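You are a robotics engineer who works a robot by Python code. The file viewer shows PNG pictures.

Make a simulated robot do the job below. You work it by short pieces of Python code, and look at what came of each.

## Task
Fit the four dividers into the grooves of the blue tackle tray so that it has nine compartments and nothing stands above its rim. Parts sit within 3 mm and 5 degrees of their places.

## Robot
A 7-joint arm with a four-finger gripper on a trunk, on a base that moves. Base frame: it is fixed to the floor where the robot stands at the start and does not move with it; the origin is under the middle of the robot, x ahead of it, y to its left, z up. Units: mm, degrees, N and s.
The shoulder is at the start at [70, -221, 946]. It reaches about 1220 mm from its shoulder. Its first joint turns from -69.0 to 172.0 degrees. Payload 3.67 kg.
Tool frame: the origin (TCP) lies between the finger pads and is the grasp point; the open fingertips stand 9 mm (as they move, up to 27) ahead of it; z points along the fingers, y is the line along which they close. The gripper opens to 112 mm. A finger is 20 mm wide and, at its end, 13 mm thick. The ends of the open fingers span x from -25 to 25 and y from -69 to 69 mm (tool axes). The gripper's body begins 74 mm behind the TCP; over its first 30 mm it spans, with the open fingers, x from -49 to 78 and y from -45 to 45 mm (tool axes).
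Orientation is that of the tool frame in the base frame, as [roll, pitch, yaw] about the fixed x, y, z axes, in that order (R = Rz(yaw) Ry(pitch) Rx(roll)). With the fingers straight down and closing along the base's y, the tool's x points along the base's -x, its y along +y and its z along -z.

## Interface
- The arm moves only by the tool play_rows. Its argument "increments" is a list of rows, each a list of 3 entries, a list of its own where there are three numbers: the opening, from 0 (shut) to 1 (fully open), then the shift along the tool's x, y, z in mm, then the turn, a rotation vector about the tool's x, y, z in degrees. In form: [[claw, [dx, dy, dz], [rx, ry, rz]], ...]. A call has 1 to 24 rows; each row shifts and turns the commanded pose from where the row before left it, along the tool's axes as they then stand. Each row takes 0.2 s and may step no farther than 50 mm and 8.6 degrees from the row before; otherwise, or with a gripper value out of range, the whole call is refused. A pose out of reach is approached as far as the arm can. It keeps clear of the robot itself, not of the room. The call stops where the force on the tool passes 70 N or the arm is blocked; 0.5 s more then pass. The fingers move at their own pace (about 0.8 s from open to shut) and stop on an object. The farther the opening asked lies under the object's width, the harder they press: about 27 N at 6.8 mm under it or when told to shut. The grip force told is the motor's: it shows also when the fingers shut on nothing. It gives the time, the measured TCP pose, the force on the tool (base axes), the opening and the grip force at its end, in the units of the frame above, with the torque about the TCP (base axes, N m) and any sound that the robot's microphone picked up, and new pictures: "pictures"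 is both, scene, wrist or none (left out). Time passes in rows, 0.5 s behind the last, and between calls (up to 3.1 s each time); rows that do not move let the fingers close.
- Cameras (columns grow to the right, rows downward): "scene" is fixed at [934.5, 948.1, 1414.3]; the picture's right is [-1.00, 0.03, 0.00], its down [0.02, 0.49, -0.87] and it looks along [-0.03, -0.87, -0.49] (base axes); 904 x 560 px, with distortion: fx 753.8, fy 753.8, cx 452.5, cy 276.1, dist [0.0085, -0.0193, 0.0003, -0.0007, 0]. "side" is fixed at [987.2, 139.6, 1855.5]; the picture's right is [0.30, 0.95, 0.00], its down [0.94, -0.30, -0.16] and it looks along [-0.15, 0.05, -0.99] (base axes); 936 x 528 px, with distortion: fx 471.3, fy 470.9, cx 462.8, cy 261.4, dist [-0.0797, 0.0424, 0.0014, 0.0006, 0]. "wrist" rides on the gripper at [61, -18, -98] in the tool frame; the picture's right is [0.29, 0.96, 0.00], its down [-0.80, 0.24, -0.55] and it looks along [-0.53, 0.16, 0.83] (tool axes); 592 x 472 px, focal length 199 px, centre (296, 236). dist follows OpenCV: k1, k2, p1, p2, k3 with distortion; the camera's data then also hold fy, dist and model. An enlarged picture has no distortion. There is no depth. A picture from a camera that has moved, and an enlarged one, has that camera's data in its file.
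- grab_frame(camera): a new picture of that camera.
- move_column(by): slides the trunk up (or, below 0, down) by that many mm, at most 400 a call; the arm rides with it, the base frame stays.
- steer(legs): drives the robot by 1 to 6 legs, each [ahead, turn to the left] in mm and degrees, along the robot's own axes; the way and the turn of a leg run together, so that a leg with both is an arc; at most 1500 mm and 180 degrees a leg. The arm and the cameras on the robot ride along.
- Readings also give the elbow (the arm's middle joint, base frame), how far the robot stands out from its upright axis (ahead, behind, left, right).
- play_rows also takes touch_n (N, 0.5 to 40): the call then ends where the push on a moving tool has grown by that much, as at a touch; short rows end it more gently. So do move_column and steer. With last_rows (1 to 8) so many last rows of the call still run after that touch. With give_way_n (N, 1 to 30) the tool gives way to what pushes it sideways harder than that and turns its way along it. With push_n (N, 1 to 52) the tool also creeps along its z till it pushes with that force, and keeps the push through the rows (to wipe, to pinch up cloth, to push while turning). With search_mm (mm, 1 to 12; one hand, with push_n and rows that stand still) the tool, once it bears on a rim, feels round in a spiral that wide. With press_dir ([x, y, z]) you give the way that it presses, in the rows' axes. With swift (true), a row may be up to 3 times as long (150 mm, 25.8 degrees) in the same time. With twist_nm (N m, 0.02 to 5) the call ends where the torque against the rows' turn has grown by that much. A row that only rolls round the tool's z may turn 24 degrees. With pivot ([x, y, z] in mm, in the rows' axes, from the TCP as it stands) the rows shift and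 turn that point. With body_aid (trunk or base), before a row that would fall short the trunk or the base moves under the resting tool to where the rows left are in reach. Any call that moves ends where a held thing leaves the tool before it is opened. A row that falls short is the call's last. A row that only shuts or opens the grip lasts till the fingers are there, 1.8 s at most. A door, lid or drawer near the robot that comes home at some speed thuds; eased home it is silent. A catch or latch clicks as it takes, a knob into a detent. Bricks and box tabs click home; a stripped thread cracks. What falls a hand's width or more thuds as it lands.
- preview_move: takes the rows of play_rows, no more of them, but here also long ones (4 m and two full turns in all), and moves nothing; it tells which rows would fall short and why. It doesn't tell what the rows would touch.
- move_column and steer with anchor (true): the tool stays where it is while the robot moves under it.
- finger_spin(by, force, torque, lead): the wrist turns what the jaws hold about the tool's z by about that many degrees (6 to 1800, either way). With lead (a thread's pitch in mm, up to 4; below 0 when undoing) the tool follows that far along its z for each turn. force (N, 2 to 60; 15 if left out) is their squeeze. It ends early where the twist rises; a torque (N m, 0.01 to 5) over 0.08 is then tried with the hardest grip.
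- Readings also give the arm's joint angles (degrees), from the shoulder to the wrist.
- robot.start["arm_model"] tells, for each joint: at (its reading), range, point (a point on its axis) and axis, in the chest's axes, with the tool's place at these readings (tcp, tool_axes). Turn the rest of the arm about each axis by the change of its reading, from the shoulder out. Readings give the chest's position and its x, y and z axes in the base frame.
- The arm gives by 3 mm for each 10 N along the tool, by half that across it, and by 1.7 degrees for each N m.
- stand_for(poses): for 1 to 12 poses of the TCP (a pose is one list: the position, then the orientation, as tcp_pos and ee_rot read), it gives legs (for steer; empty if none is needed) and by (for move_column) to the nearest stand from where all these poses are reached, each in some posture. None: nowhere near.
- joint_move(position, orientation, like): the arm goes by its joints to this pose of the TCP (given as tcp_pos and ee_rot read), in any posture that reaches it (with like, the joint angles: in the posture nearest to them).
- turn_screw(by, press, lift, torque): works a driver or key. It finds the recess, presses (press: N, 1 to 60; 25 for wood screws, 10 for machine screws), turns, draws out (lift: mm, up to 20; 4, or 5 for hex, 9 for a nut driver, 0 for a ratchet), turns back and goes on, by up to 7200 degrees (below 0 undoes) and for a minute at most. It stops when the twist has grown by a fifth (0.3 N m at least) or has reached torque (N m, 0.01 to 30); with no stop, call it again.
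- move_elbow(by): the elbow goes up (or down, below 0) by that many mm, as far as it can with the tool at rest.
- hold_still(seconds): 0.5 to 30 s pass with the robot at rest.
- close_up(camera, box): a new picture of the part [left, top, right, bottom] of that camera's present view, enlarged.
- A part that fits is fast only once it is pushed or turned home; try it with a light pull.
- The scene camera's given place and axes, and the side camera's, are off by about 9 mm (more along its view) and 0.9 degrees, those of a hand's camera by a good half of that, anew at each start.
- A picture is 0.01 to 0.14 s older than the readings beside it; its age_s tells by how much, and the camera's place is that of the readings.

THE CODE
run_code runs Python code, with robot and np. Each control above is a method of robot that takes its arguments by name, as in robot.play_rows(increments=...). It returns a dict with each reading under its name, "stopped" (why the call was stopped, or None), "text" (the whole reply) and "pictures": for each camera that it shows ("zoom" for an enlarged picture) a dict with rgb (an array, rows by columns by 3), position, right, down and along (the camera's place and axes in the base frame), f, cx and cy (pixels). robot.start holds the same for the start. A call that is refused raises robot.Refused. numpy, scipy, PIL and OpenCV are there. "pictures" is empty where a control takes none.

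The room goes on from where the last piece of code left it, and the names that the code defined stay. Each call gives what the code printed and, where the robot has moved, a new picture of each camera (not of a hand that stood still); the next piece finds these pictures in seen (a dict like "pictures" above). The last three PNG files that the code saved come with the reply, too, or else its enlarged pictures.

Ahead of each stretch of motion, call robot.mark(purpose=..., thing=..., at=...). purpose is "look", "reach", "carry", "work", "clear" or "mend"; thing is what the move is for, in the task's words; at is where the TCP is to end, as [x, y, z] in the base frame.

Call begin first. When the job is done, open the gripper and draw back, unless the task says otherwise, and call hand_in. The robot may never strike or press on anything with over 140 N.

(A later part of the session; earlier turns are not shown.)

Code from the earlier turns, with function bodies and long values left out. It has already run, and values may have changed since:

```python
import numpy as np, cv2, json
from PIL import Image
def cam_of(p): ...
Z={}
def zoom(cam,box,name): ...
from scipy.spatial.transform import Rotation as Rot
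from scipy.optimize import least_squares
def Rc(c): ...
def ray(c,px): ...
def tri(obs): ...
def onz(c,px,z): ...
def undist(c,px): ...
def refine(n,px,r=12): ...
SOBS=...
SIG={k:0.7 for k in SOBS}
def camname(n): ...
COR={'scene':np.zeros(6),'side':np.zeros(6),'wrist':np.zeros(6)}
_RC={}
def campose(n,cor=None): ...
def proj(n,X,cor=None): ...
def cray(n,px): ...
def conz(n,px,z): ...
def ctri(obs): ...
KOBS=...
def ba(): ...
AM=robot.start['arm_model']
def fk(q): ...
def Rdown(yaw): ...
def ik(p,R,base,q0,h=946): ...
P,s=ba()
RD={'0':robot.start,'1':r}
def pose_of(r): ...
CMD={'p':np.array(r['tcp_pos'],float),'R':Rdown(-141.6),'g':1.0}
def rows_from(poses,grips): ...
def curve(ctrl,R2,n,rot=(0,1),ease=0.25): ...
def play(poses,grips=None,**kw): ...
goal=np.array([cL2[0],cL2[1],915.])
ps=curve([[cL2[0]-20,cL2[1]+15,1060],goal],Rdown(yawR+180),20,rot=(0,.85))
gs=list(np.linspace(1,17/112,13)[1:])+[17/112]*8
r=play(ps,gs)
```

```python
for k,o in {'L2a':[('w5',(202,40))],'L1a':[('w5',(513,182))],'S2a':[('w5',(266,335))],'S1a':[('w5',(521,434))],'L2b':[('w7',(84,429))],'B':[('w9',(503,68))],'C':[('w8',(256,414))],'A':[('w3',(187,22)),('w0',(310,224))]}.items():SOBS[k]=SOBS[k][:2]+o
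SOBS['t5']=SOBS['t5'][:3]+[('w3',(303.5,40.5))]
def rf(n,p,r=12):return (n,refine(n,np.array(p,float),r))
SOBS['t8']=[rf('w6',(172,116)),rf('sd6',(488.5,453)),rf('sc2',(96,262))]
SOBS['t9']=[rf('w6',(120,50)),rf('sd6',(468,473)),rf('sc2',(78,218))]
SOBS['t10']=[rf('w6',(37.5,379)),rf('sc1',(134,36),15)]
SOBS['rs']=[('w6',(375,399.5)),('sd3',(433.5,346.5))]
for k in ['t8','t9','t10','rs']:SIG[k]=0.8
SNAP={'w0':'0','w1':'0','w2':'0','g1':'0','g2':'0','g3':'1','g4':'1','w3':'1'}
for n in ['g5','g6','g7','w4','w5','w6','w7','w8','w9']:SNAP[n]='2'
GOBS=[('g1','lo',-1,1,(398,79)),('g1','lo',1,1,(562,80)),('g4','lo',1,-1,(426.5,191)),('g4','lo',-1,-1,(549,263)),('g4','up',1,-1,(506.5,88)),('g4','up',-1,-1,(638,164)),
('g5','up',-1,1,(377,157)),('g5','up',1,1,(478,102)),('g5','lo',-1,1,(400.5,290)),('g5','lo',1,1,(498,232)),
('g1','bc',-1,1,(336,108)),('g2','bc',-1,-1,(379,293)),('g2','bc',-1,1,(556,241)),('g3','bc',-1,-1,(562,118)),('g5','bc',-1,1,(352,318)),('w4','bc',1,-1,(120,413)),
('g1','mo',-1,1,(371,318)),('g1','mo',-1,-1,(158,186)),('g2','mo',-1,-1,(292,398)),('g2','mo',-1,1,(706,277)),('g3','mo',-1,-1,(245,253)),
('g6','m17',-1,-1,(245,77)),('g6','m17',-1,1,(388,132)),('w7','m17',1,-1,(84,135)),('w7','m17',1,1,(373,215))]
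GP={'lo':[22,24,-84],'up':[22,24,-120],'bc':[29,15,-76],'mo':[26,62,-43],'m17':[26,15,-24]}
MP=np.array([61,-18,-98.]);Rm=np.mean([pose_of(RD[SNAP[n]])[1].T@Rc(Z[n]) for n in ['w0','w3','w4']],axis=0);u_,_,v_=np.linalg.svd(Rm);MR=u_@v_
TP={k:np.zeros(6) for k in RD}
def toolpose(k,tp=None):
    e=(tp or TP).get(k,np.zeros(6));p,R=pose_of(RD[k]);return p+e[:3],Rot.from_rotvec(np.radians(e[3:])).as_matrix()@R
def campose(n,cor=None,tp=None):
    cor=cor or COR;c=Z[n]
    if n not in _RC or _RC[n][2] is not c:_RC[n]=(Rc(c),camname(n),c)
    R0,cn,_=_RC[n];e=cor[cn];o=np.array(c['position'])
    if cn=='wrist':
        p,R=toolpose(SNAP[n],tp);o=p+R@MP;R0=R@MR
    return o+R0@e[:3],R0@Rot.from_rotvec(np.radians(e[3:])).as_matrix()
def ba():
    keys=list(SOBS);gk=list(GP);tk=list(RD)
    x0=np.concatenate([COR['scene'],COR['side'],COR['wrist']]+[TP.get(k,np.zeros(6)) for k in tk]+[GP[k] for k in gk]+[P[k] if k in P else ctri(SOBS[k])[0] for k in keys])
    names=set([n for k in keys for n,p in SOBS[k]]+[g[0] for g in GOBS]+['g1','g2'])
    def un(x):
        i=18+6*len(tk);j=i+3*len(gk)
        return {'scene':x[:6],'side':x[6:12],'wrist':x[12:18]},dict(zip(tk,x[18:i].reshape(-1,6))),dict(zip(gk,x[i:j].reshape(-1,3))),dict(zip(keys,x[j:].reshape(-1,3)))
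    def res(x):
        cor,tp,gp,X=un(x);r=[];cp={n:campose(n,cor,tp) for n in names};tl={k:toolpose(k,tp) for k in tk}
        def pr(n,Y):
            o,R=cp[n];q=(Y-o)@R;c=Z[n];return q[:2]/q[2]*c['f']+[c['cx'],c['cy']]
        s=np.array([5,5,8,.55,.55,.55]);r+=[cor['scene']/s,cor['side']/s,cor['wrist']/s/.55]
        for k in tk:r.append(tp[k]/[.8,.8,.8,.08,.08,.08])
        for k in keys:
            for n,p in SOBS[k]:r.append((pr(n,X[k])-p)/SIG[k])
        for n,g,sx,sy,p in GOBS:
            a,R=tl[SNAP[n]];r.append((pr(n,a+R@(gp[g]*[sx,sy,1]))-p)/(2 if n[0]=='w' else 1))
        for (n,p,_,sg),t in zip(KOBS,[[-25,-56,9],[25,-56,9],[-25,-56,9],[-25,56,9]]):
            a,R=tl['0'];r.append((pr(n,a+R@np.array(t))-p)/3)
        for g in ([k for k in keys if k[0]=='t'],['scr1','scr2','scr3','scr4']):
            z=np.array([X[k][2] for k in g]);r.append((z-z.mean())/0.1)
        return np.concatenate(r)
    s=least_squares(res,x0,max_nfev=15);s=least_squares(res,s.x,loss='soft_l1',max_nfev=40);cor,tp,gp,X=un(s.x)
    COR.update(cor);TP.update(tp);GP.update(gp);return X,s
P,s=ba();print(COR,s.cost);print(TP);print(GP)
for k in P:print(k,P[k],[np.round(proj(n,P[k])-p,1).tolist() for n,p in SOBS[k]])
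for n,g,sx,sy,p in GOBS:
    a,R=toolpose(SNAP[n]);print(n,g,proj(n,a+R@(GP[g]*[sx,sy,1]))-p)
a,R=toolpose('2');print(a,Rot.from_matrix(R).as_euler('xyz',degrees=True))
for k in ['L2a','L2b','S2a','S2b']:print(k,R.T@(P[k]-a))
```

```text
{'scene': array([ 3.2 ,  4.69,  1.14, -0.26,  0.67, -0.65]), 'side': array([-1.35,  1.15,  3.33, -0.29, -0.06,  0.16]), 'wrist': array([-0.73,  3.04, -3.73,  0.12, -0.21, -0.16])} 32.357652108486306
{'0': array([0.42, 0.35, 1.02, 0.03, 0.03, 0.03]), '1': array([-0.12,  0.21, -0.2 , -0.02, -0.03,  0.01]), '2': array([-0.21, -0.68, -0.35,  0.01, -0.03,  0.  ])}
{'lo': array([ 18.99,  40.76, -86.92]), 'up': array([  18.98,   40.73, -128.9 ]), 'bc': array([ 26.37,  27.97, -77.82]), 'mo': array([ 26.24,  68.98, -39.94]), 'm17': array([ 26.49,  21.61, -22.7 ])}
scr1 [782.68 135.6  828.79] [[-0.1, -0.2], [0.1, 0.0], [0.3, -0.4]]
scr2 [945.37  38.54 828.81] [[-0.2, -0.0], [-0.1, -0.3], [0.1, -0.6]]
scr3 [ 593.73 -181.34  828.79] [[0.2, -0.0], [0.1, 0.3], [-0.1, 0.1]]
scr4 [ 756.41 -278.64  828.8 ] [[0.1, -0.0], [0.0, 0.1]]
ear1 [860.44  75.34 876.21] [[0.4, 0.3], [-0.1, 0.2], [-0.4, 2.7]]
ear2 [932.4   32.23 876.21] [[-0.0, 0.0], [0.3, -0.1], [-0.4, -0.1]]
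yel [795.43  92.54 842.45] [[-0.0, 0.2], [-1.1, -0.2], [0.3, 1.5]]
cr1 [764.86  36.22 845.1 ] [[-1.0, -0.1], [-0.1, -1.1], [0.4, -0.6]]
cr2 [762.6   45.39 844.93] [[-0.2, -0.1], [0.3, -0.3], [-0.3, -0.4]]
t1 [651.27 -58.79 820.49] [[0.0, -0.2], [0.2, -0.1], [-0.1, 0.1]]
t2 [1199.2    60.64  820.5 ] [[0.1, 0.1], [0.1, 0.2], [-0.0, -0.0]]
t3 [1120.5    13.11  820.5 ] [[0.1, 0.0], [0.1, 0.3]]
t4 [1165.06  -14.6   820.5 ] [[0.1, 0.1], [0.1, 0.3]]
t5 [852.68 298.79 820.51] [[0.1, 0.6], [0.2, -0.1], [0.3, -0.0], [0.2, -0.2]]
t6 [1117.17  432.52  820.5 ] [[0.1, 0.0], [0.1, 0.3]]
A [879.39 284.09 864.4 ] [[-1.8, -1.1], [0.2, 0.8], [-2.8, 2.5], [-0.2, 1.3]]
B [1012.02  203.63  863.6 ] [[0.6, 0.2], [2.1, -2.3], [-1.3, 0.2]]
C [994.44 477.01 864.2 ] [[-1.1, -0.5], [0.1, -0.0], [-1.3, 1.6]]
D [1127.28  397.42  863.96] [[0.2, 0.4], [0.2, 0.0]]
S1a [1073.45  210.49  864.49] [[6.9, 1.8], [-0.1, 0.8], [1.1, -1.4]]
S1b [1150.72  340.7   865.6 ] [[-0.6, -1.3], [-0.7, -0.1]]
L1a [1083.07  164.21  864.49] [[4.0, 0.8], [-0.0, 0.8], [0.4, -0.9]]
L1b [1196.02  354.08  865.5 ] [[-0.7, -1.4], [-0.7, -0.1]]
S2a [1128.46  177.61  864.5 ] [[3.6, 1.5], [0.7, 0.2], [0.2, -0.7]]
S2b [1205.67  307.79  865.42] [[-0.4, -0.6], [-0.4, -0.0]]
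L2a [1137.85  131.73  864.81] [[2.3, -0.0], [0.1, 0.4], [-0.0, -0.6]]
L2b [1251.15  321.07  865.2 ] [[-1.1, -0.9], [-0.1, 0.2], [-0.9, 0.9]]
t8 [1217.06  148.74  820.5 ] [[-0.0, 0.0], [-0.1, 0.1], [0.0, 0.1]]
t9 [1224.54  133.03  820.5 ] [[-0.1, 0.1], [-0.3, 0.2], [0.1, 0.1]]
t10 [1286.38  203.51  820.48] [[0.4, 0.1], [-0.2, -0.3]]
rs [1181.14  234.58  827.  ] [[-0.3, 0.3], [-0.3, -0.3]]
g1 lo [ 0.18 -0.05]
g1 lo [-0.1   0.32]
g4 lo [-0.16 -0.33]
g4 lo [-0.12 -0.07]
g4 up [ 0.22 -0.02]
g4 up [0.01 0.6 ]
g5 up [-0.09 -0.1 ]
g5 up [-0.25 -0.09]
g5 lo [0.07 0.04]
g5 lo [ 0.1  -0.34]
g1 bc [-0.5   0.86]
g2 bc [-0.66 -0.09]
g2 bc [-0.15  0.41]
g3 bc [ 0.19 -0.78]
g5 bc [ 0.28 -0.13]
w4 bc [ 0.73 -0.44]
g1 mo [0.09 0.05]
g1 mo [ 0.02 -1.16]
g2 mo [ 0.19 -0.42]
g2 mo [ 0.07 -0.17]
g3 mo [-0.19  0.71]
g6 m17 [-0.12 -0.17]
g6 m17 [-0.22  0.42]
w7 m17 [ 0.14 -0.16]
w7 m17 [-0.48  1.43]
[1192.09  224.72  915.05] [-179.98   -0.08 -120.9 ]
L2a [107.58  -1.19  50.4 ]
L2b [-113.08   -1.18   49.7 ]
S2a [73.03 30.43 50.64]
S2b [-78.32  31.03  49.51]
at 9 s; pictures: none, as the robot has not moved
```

```python
def onplane(n,px,p0,nv):
    o,d=cray(n,px);return o+d*((p0-o)@nv)/(d@nv)
def axes(yaw):
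    a=np.radians(yaw);return np.array([np.cos(a),np.sin(a),0]),np.array([np.sin(a),-np.cos(a),0])
ez=np.array([0,0,1.])
DV={}
for k in ['S1','L1','S2','L2']:
    c=(P[k+'a']+P[k+'b'])/2;d=P[k+'b']-P[k+'a'];DV[k]=(c,np.degrees(np.arctan2(d[1],d[0])));print(k,DV[k],np.linalg.norm(d))
for k,pts in {'L1':[('sc1',(331,390)),('sc1',(359,514)),('sc1',(403,518)),('sc1',(686,199)),('sc1',(701,186)),('sc1',(673,122)),('sc1',(687,109)),('sc2',(496,378)),('sc2',(509,367)),('sc2',(706,131)),('sc2',(717,243))],
 'S1':[('sc1',(620,332)),('sc1',(643,454)),('sc1',(680,461)),('sc1',(809,257)),('sc1',(824,244)),('sc1',(837,321)),('sc2',(545,489)),('sc2',(559,478)),('sc2',(571,554)),('sc2',(723,265)),('sc2',(734,380))]}.items():
    c,yw=DV[k];u,n=axes(yw)
    for nm,px in pts:
        X=onplane(nm,px,c-1.5*n,n);print(k,px,round((X-c)@u,2),round(X[2],2))
def ortho(n,c,e1,e2,w,h,s=10):
    a=(np.arange(int(w*s))+.5)/s-w/2;b=(np.arange(int(h*s))+.5)/s-h/2
    X=c+a[None,:,None]*e1+b[:,None,None]*e2;m=proj(n,X).astype(np.float32)
    return cv2.remap(np.ascontiguousarray(Z[n]['rgb']),m[...,0],m[...,1],cv2.INTER_CUBIC)
# rib ridge tips (inner ends) in the scene pictures and the overhead ones
RIB={'a_far1':[('sc3',(363,159)),('sd1',(150.5,331.5))],'a_far0':[('sc3',(388,169)),('sd1',(154.5,313.5))],'a_near1':[('sc3',(592,243)),('sd1',(182.5,188))],'a_near0':[('sc3',(619,253)),('sd1',(186.5,171))],
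'b_far1':[('sc5',(318,208)),('sd1',(748,468.5))],'b_far0':[('sc5',(349,223)),('sd1',(751.5,451.5))],'b_near1':[('sc5',(580,333)),('sd1',(775,326))],'b_near0':[('sc5',(613,348)),('sd1',(778,309))]}
for k,o in RIB.items():print(k,*ctri(o))
print('floor',ctri([('sc3',(171,242)),('sd1',(124,458))]),ctri([('w8',(193,329)),('sd1',(761,215))]))
cT=np.mean([P[k] for k in 'ABCD'],axis=0);d=P['C']+P['D']-P['A']-P['B'];yawT=np.degrees(np.arctan2(d[1],d[0]));print(cT,yawT)
u,n=axes(yawT)
tiles=[]
for nm,a,b in [('sd1',-108,-25),('sd1',-108,25),('sd1',108,-25),('sd1',108,25),('sd1',-37,-73),('sd1',37,-73),('sd2',-37,73),('sd2',37,73)]:
    c=cT+a*u+b*n;c[2]=862.5;t=ortho(nm,c,u,n,24,24,12);t=np.clip(t*1.5,0,255).astype(np.uint8)
    t[144,::4]=[255,0,0];t[::4,144]=[255,0,0];tiles.append(t)
Image.fromarray(np.vstack([np.hstack(tiles[:4]),np.hstack(tiles[4:])])).save('o1.png')
```

```text
S1 (array([1112.09,  275.59,  865.05]), np.float64(59.31431690496084)) 151.41680256493015
L1 (array([1139.55,  259.14,  864.99]), np.float64(59.25246052007646)) 220.9212370808672
S2 (array([1167.06,  242.7 ,  864.96]), np.float64(59.32716403451284)) 151.3579493681264
L2 (array([1194.5,  226.4,  865. ]), np.float64(59.10192795515296)) 220.65274361803895
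L1 (331, 390) 111.72 864.48
L1 (359, 514) 111.78 836.05
L1 (403, 518) 103.48 828.05
L1 (686, 199) 30.34 845.91
L1 (701, 186) 26.38 846.09
L1 (673, 122) 30.28 864.13
L1 (687, 109) 26.58 864.54
L1 (496, 378) -42.59 846.09
L1 (509, 367) -46.48 846.19
L1 (706, 131) -110.84 864.21
L1 (717, 243) -110.77 835.61
S1 (620, 332) 76.85 864.42
S1 (643, 454) 76.77 836.09
S1 (680, 461) 69.12 828.08
S1 (809, 257) 32.41 847.41
S1 (824, 244) 28.42 847.47
S1 (837, 321) 28.15 828.74
S1 (545, 489) -19.65 847.43
S1 (559, 478) -23.7 847.24
S1 (571, 554) -24.37 828.01
S1 (723, 265) -76.0 864.07
S1 (734, 380) -75.86 835.47
a_far1 [969.81 234.9  862.31] [0.53 0.53]
a_far0 [964.52 238.27 862.41] [0.22 0.22]
a_near1 [925.1  261.86 862.38] [0.32 0.32]
a_near0 [919.88 265.14 862.52] [0.21 0.21]
b_far1 [1079.65  420.02  862.07] [0.37 0.37]
b_far0 [1074.36  423.24  861.99] [0.25 0.25]
b_near1 [1035.36  446.41  861.76] [0.01 0.01]
b_near0 [1029.99  449.5   861.75] [0.04 0.04]
floor (array([1010.05,  214.76,  826.4 ]), array([0.3, 0.3])) (array([997.17, 466.56, 826.66]), array([0.03, 0.03]))
[1003.28  340.53  864.04] 59.22442353451765
at 9 s; pictures: o1.png
```

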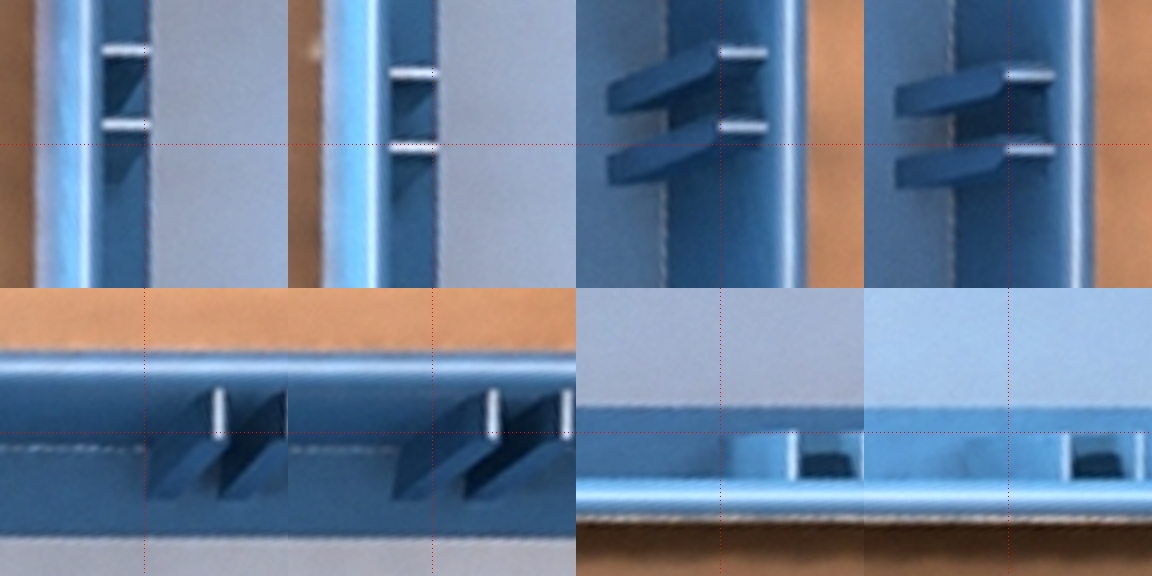

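```python
for k,pts in {'L2':[('sc1',(70,264)),('sc1',(367,139)),('sc1',(383,126)),('sc2',(193,325)),('sc2',(207,314)),('sc2',(468,46))],
 'S2':[('sc1',(354,210)),('sc1',(582,120)),('sc1',(596,108)),('sc2',(321,364)),('sc2',(334,354)),('sc2',(473,172))]}.items():
    c,yw=DV[k];u,n=axes(yw)
    for nm,px in pts:
        X=onplane(nm,px,c-1.5*n,n);print(k,px,round((X-c)@u,2),round(X[2],2))
BASE=(321,211,38.45)
q=np.array(AM['at'])
for p_,R_ in ps:q,e,el=ik(p_,R_,BASE,q)
print('min-norm',q,el)
u,n=axes(yawT)
c1,c2=np.array([1141,-17,1086.]),np.array([926,-376,1085.])
cb=conz('scF',undist(Z['scF'],(365,323)),823);print('card foot',cb)
CARD=np.array([c1+(c2-c1)*a+(cb-c1)*b for a in np.linspace(0,1,60) for b in np.linspace(0,1,40)])
def segd(a,b):
    t=np.clip((CARD-a)@(b-a)/((b-a)@(b-a)),0,1);return np.linalg.norm(CARD-a-t[:,None]*(b-a),axis=1).min()
qn=np.array(r['joint angles'])
for f in [-2,-1,0,.5,1,1.5]:
    tgt=np.array([1194.5,226.4,867]);q2,e,el=ik(tgt,Rdown(239.1),BASE,qn+f*np.array([-10,12,8,0,-12,-15,3]))
    print(f,q2,el,'forearm axis to card',round(segd(el,tgt+[0,0,222])))
```

```text
L2 (70, 264) 111.21 864.05
L2 (367, 139) 47.07 845.83
L2 (383, 126) 43.07 846.08
L2 (193, 325) -25.74 846.12
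L2 (207, 314) -29.69 846.27
L2 (468, 46) -110.7 864.17
S2 (354, 210) 76.58 864.18
S2 (582, 120) 23.98 846.93
S2 (596, 108) 20.27 847.18
S2 (321, 364) -28.01 846.98
S2 (334, 354) -31.73 846.97
S2 (473, 172) -75.79 864.01
min-norm [157.78  50.22  13.08  96.45 -54.   -74.18  -6.85] [ 884.71 -127.32 1246.68]
card foot [1012.3    48.83  823.  ]
-2 [156.54  43.76   4.24  98.17 -47.51 -63.84 -10.96] [ 879.59  -84.56 1277.96] forearm axis to card 160
-1 [153.54  54.37  16.75  98.17 -59.52 -73.2   -3.54] [ 905.53 -139.14 1209.51] forearm axis to card 124
0 [145.73  63.19  32.62  98.17 -68.82 -82.59   1.1 ] [ 927.46 -171.19 1137.29] forearm axis to card 93
0.5 [140.89  66.01  40.31  98.17 -71.94 -86.14   2.38] [ 934.81 -178.44 1109.5 ] forearm axis to card 82
1 [135.95  68.01  47.49  98.17 -74.35 -89.01   3.24] [ 940.39 -182.5  1086.96] forearm axis to card 74
1.5 [131.04  69.46  54.22  98.17 -76.31 -91.4    3.87] [ 944.78 -184.7  1068.18] forearm axis to card 64
at 9 s; pictures: none, as the robot has not moved
```

```python
robot.mark(purpose='reach',thing='first long divider',at=[1194.6,226.6,867])
r=robot.move_elbow(by=170);print(r['text'])
```

```text
time: 11.1
tcp_pos: [1192.7, 225.2, 915.4]
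ee_rot: [-180.0, 0.0, -120.9]
ft_force: [-0.4, -0.8, -0.1]
ft_torque: [-0.02, -0.02, -0.02]
opening: 16.8
finger_force: 0.0
joint angles: [159.8, 37.7, -0.5, 96.7, -39.4, -64.3, -16.6]
elbow: [847.7, -56.8, 1320.4]
trunk travel left (down, up): [-394.0, 446.0]
robot x, y, heading: [322.6, 208.8, 38.4]
stands out: [744.0, 280.0, 300.0, 625.0]
chest position: [321.2, 211.1, 946.2]
chest axes: [[0.7832, 0.6217, -0.0004], [-0.6217, 0.7832, 0.001], [0.0009, -0.0006, 1.0]]
at 11 s; pictures: scene, wrist, side
```

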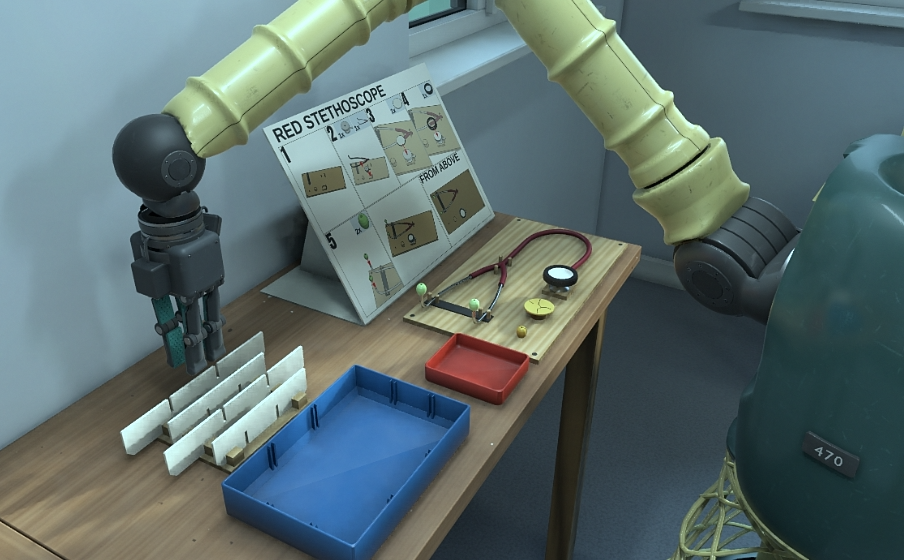

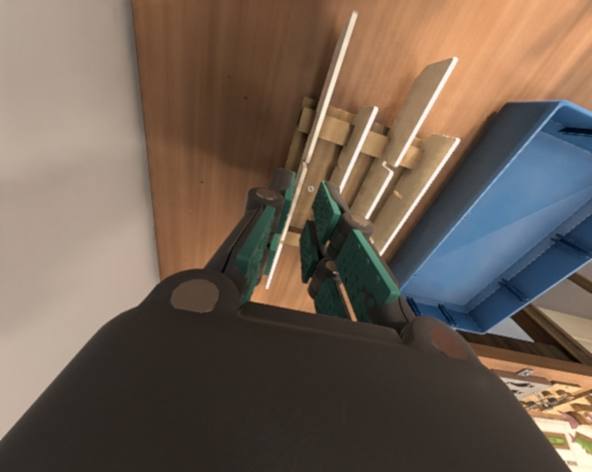

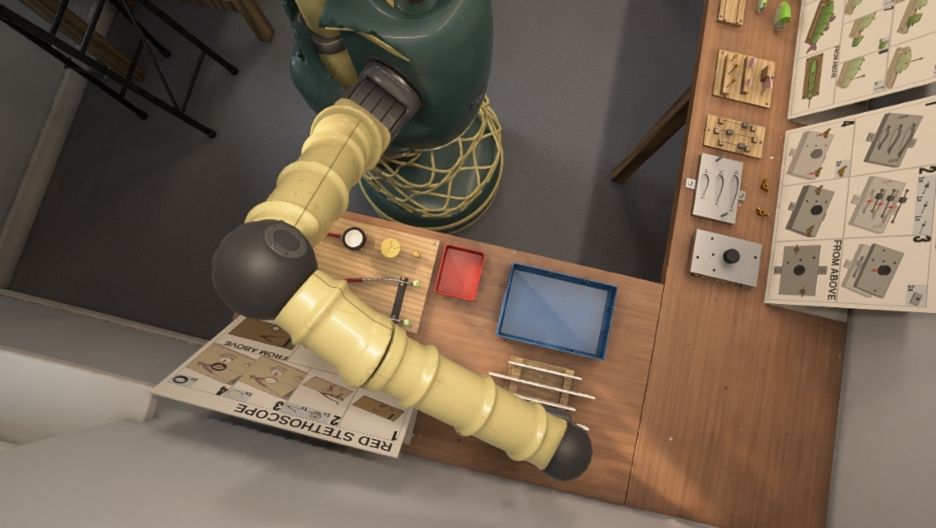

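```python
CMD['p']=np.array([1192.4,224.6,915.05]);CMD['R']=Rdown(239.1)
goal=np.array([1194.65,226.6,867.])
robot.mark(purpose='reach',thing='first long divider',at=goal.tolist())
ps=curve([[goal[0],goal[1],900],goal],Rdown(239.15),5)
r=play(ps+[ps[-1]]*2,[17/112]*6+[0]);RD['3']=r
zoom('scene',[100,290,310,460],'g8');zoom('wrist',[200,0,440,330],'w10');SNAP.update(g8='3',w10='3')
```

```text
time: 13.2
tcp_pos: [1195.5, 226.5, 868.8]
ee_rot: [-180.0, -0.1, -120.8]
ft_force: [0.4, 0.8, 2.0]
mean force: [0.03, 0.03, 0.3]
ft_torque: [0.01, -0.01, 0.02]
opening: 2.7
finger_force: 23.5
joint angles: [156.6, 38.0, -1.1, 97.9, -40.3, -59.8, -16.0]
elbow: [864.6, -49.4, 1308.8]
joints allow a turn about the tool's z of: [260.0, -170.0]
trunk travel left (down, up): [-394.0, 446.0]
robot x, y, heading: [322.6, 208.8, 38.5]
stands out: [750.0, 280.0, 300.0, 626.0]
chest position: [320.8, 211.2, 946.2]
chest axes: [[0.7831, 0.6219, -0.0002], [-0.6219, 0.7831, 0.0006], [0.0005, -0.0004, 1.0]]
CMD [1194.65  226.6   867.  ] [-180.      0.   -120.85]
g8 2504.4 1272.6 -46.2 (564, 904, 3)
w10 285.3 261.7 337.6 (472, 592, 3)
at 13 s; pictures: scene, wrist, side, 048_zoom.png, 049_zoom.png
```

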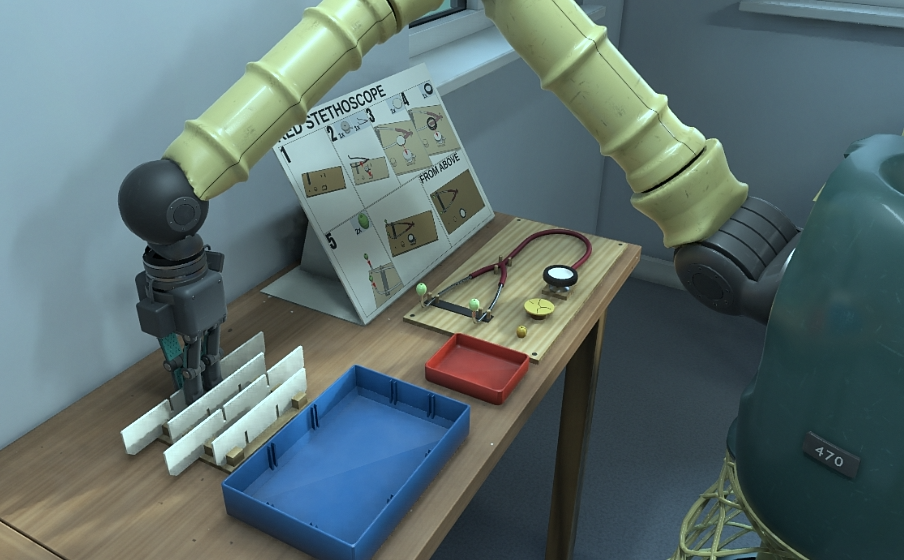

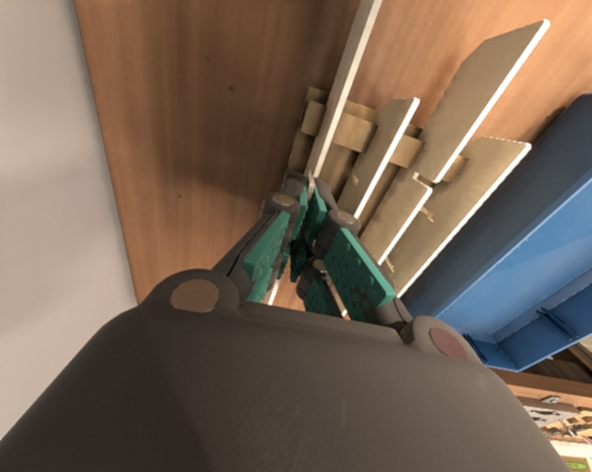

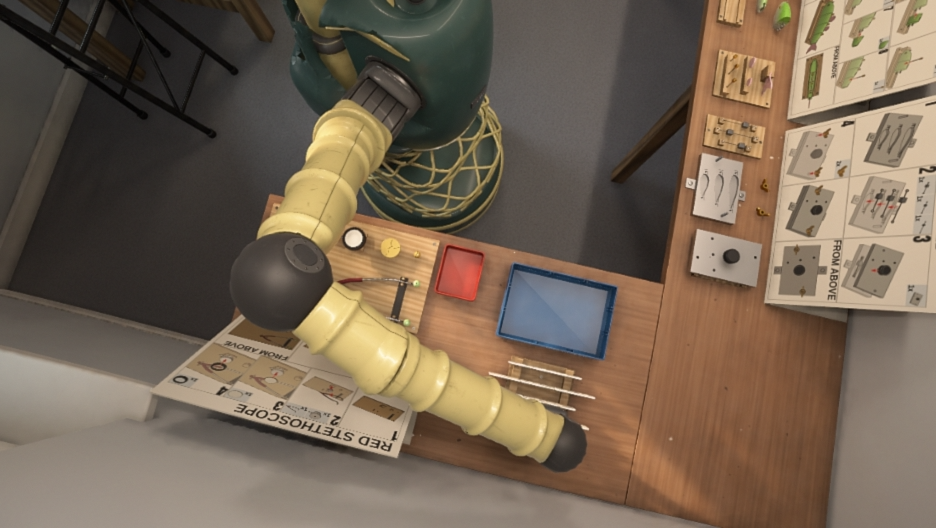

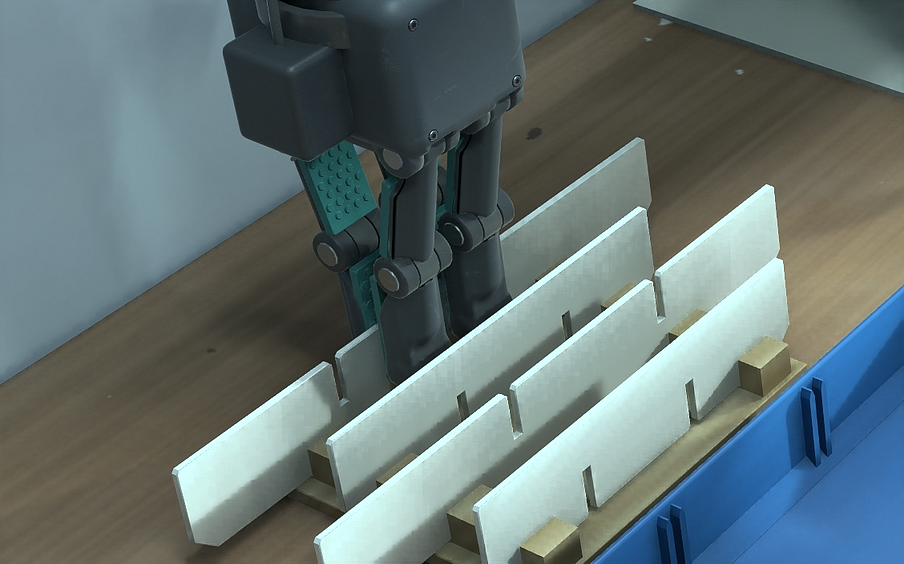

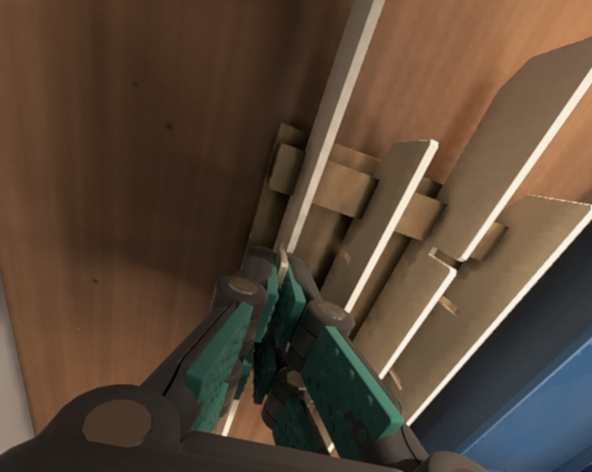

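```python
def locate(k,gobs=(),sobs=()):
    def res(e):
        tp={k:e};a,R=toolpose(k,tp);r=[e/[.8,.8,.8,.08,.08,.08]]
        for n,g,sx,sy,p in gobs:r.append((proj(n,a+R@(GP[g]*[sx,sy,1]))-p)/.6)
        for n,key,p in sobs:
            o,Rr=campose(n,None,tp);q=(P[key]-o)@Rr;c=Z[n];r.append((q[:2]/q[2]*c['f']+[c['cx'],c['cy']]-p)/.6)
        return np.concatenate(r)
    s=least_squares(res,np.zeros(6));TP[k]=s.x;a,R=toolpose(k);print('tool',a,Rot.from_matrix(R).as_euler('xyz',degrees=True),'res',s.fun[6:]*.6);return a,R
a,R=locate('3',[('g8','up',-1,1,(413,25)),('g8','lo',-1,1,(433,135.5)),('g8','lo',1,1,(517,81))],[('w10','t8',(168.5,126)),('w10','t9',(135,84.5)),('w10','t10',(95.5,281))])
held=R.T@(DV['L2'][0]-a);print('held',held)
u,n=axes(yawT)
gFar=cT+22.2*n+0.15*u;gNear=cT-29.7*n+0.15*u;print(gFar,gNear)
goal=np.array([gFar[0],gFar[1],909.]);p0=CMD['p']
robot.mark(purpose='carry',thing='first long divider',at=goal.tolist())
ps=curve([[p0[0],p0[1],890],[p0[0],p0[1],942],[goal[0],goal[1],945],goal],Rdown(yawT+180),14,rot=(.3,.9),ease=.35)
r=play(ps);RD['4']=r
zoom('scene',[325,315,475,435],'h1');zoom('scene',[205,420,355,540],'h2');zoom('side',[480,275,636,363],'h3')
```

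```text
tool [1195.04  227.6   868.34] [ 179.98   -0.11 -120.85] res [ 0.06 -0.34  0.25  0.3  -0.16 -0.04  0.39  0.14  0.23 -0.11 -0.37  0.03]
held [ 1.3  -0.16  3.34]
[1022.43  329.3   864.04] [977.84 355.86 864.04]
time: 16.2
tcp_pos: [1023.1, 330.3, 909.3]
ee_rot: [180.0, 0.0, -120.8]
ft_force: [-0.4, 0.6, -0.1]
ft_torque: [0.02, 0.0, 0.0]
opening: 2.7
finger_force: 23.4
joint angles: [164.4, 27.0, 4.8, 115.4, -34.2, -54.9, -1.9]
elbow: [783.1, -2.4, 1381.0]
joints allow a turn about the tool's z of: [180.0, -190.0]
trunk travel left (down, up): [-394.0, 446.0]
robot x, y, heading: [322.6, 208.8, 38.4]
stands out: [689.0, 280.0, 300.0, 542.0]
chest position: [321.7, 212.3, 946.0]
chest axes: [[0.7832, 0.6218, -0.0002], [-0.6218, 0.7832, 0.0004], [0.0005, -0.0002, 1.0]]
CMD [1022.43  329.3   909.  ] [ 180.      0.   -120.78]
h1 3547.4 698.7 -183.2 (564, 904, 3)
h2 3547.4 1262.1 -676.1 (564, 904, 3)
h3 2777.7 -99.5 -80.4 (526, 936, 3)
at 16 s; pictures: scene, wrist, side, 052_zoom.png, 053_zoom.png, 054_zoom.png
```

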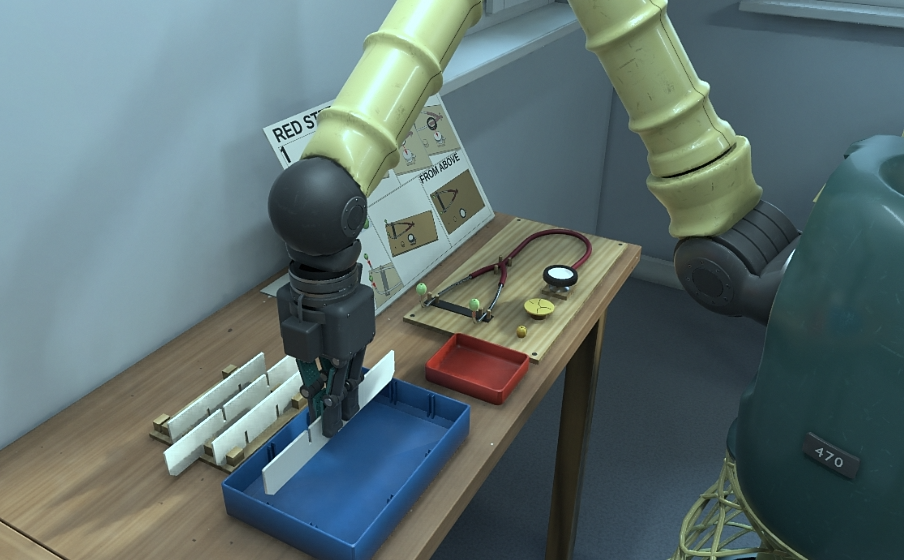

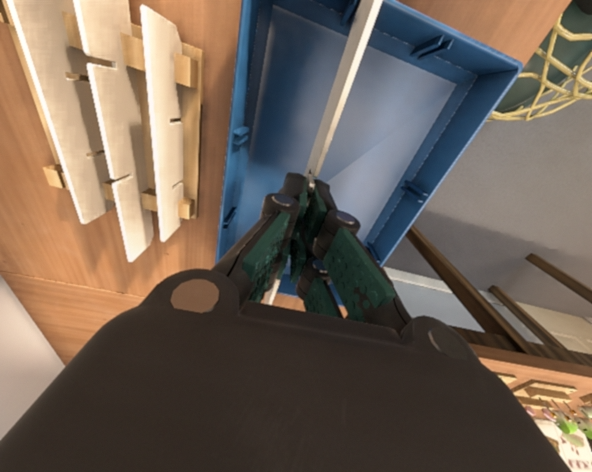

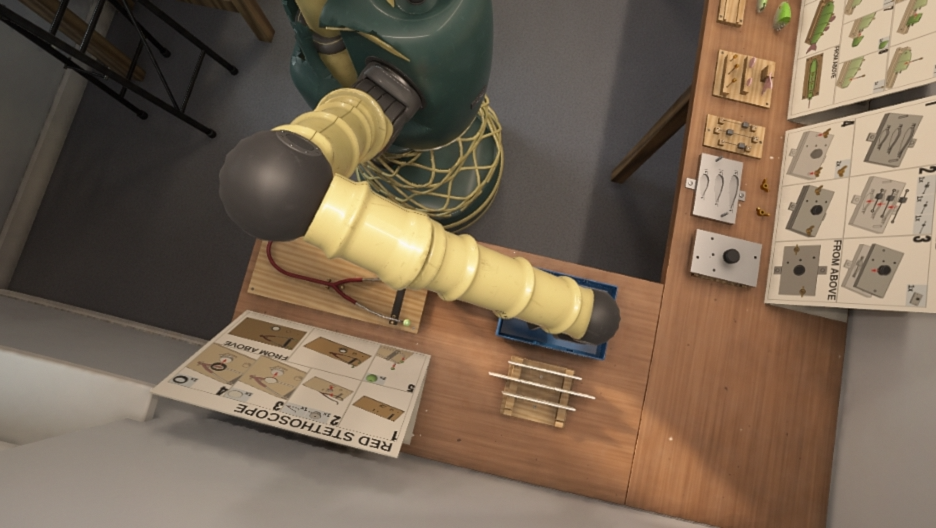

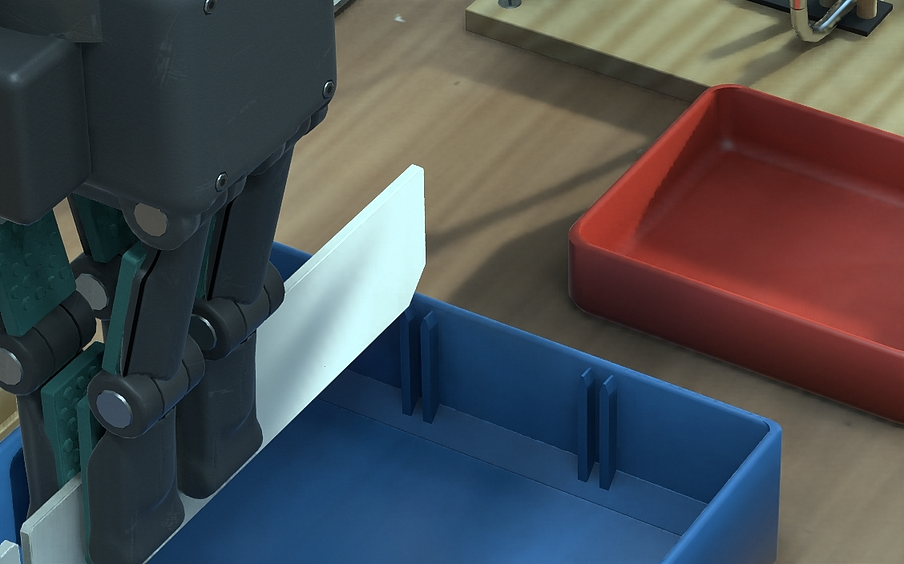

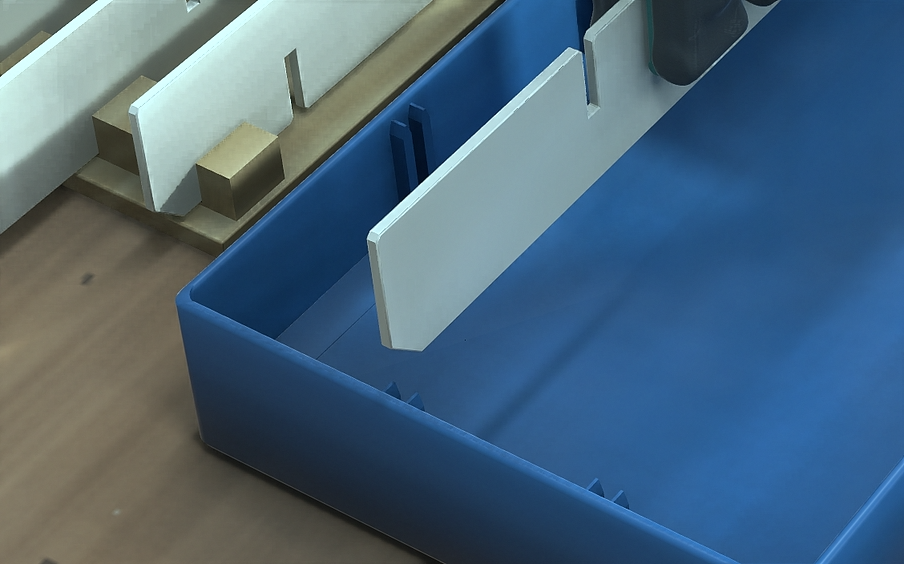

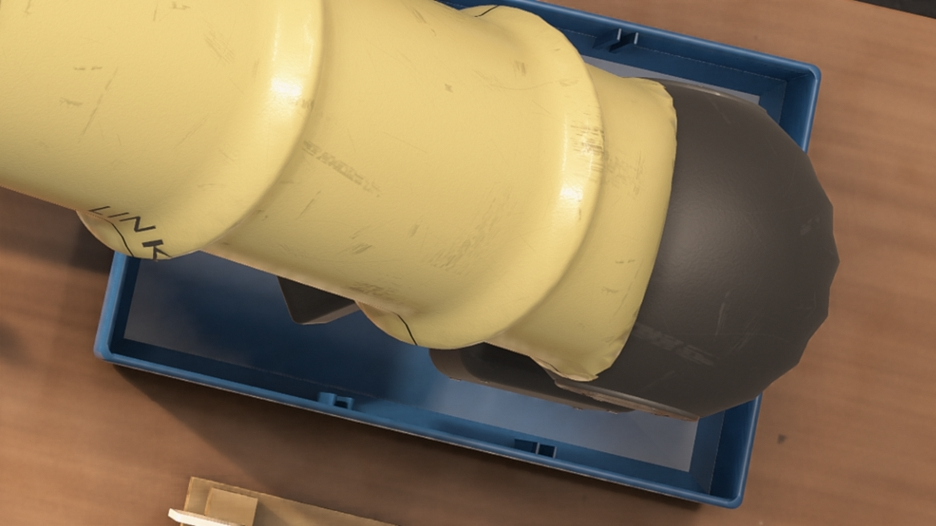

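```python
zoom('wrist',[300,0,530,183],'w11');zoom('wrist',[200,90,440,281],'w12');SNAP.update(h1='4',h2='4',w11='4',w12='4')
a,R=locate('4',[('h1','up',-1,1,(210.5,6)),('h1','lo',-1,1,(222,182.5)),('h1','lo',1,1,(329,89.5))])
cD=a+R@held;print('divider rel groove u,n',(cD-gFar)@u,(cD-gFar)@n,cD[2])
def outline(c,e1,e3,half):
    e2=np.cross(e3,e1);pr=[(-half+1.2,0),(half-1.2,0),(half,-1.2),(half,-30),(half-8,-38),(-half+8,-38),(-half,-30),(-half,-1.2)]
    return [np.array([c+x*e1+z*e3+s*e2 for x,z in pr+pr[:1]]) for s in (-1.5,1.5)]
def ribs():
    o=[];c=cT.copy();c[2]=862.3
    for su in (-1,1):
        for nn in (22.2,-29.7):
            for d in (-3.1,3.1):o.append(np.array([c+(su*107.7+.15)*u+(nn+d)*n,c+(su*111.7+.15)*u+(nn+d)*n]))
        for uu in (-27.85,45.05):
            for d in (-3.1,3.1):o.append(np.array([c+(su*72.8+.1)*n+(uu+d)*u,c+(su*76.8+.1)*n+(uu+d)*u]))
    return o
def overlay(nm,lines,k=2,gain=1):
    im=cv2.resize(np.clip(Z[nm]['rgb']*float(gain),0,255).astype(np.uint8),None,fx=k,fy=k,interpolation=cv2.INTER_CUBIC)
    for L in lines:
        q=((proj(nm,L)+.5)*k-.5)*16
        if np.abs(q).max()<1e6:cv2.polylines(im,[q.round().astype(np.int32)],False,(255,0,0),1,cv2.LINE_AA,4)
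    return im
L=outline(cD,-R[:,0],-R[:,2],111.2)+ribs()
Image.fromarray(np.hstack([overlay('h1',L)[280:880,600:1000],overlay('h2',L)[280:880,640:1040]])).save('o1.png')
Image.fromarray(overlay('w11',L,2,1.3)).save('o2.png');Image.fromarray(overlay('w12',L,2,1.3)).save('o3.png')
```

```text
w11 513.4 -10.3 607.4 (472, 592, 3)
w12 492.0 236.8 360.6 (472, 592, 3)
tool [1023.23  330.17  909.22] [ 180.     -0.07 -120.81] res [ 0.31 -0.87  0.04  0.3  -0.36  0.62]
divider rel groove u,n -0.15303726833607237 0.3963819192357445 905.887744722681
at 16 s; pictures: o1.png, o2.png, o3.png
```

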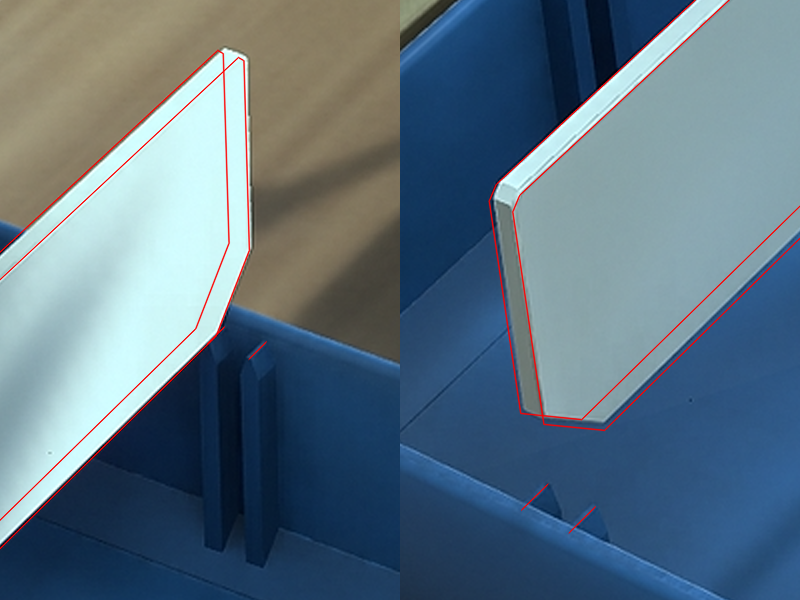

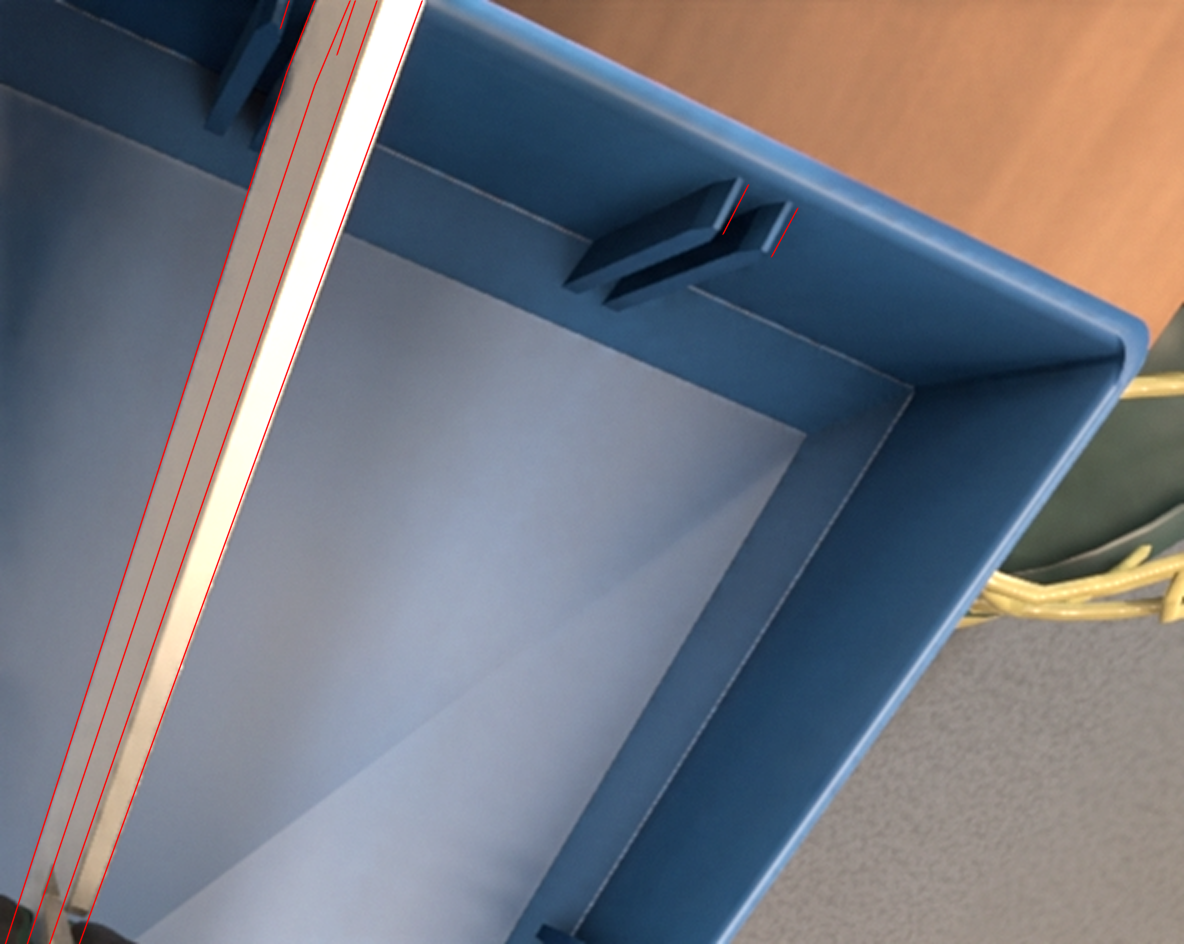

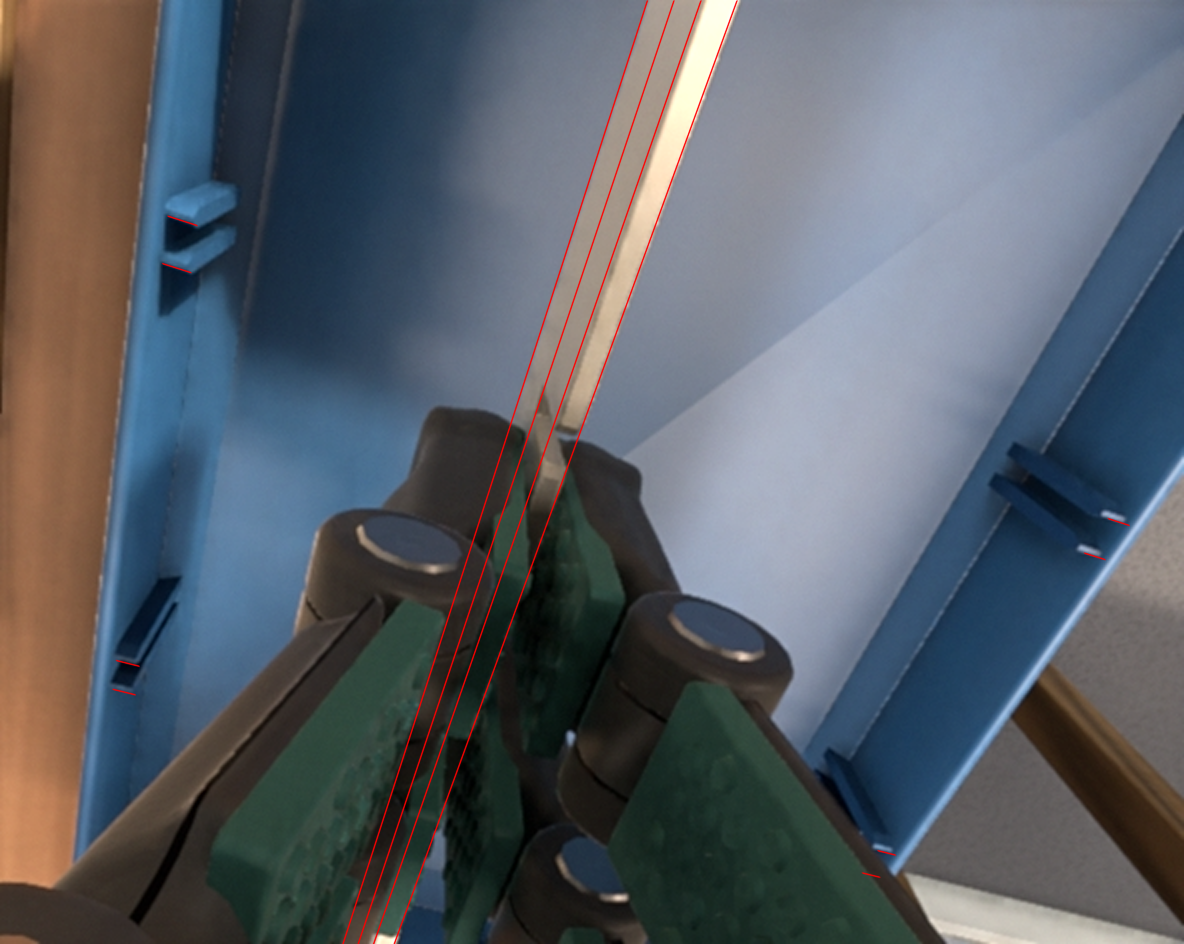

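```python
goal=CMD['p']+np.array([0,0,-43.5])+0.1*u
robot.mark(purpose='carry',thing='first long divider',at=goal.tolist())
ps=curve([goal],CMD['R'],11,ease=0)
r=play(ps,touch_n=8);RD['5']=r
zoom('scene',[325,335,475,435],'h1');zoom('scene',[205,440,355,540],'h2');SNAP.update(h1='5',h2='5')
```

```text
time: 18.8
tcp_pos: [1023.2, 329.6, 866.7]
ee_rot: [180.0, 0.8, -121.0]
ft_force: [0.2, -1.4, 2.8]
ft_torque: [0.29, -0.22, -0.03]
opening: 2.7
finger_force: 23.4
joint angles: [161.7, 27.3, 3.9, 117.4, -36.5, -49.5, -0.4]
elbow: [799.1, 9.5, 1372.3]
joints allow a turn about the tool's z of: [180.0, -190.0]
trunk travel left (down, up): [-394.0, 446.0]
robot x, y, heading: [322.6, 208.8, 38.4]
stands out: [687.0, 280.0, 300.0, 545.0]
chest position: [321.4, 212.1, 945.9]
chest axes: [[0.7832, 0.6218, 0.0001], [-0.6218, 0.7832, 0.0004], [0.0002, -0.0004, 1.0]]
CMD [1022.48  329.39  865.5 ] [ 180.      0.   -120.78]
h1 4255.1 747.9 -332.3 (564, 904, 3)
h2 4258.6 1424.6 -924.7 (564, 904, 3)
at 19 s; pictures: scene, wrist, side, 059_zoom.png, 060_zoom.png
```

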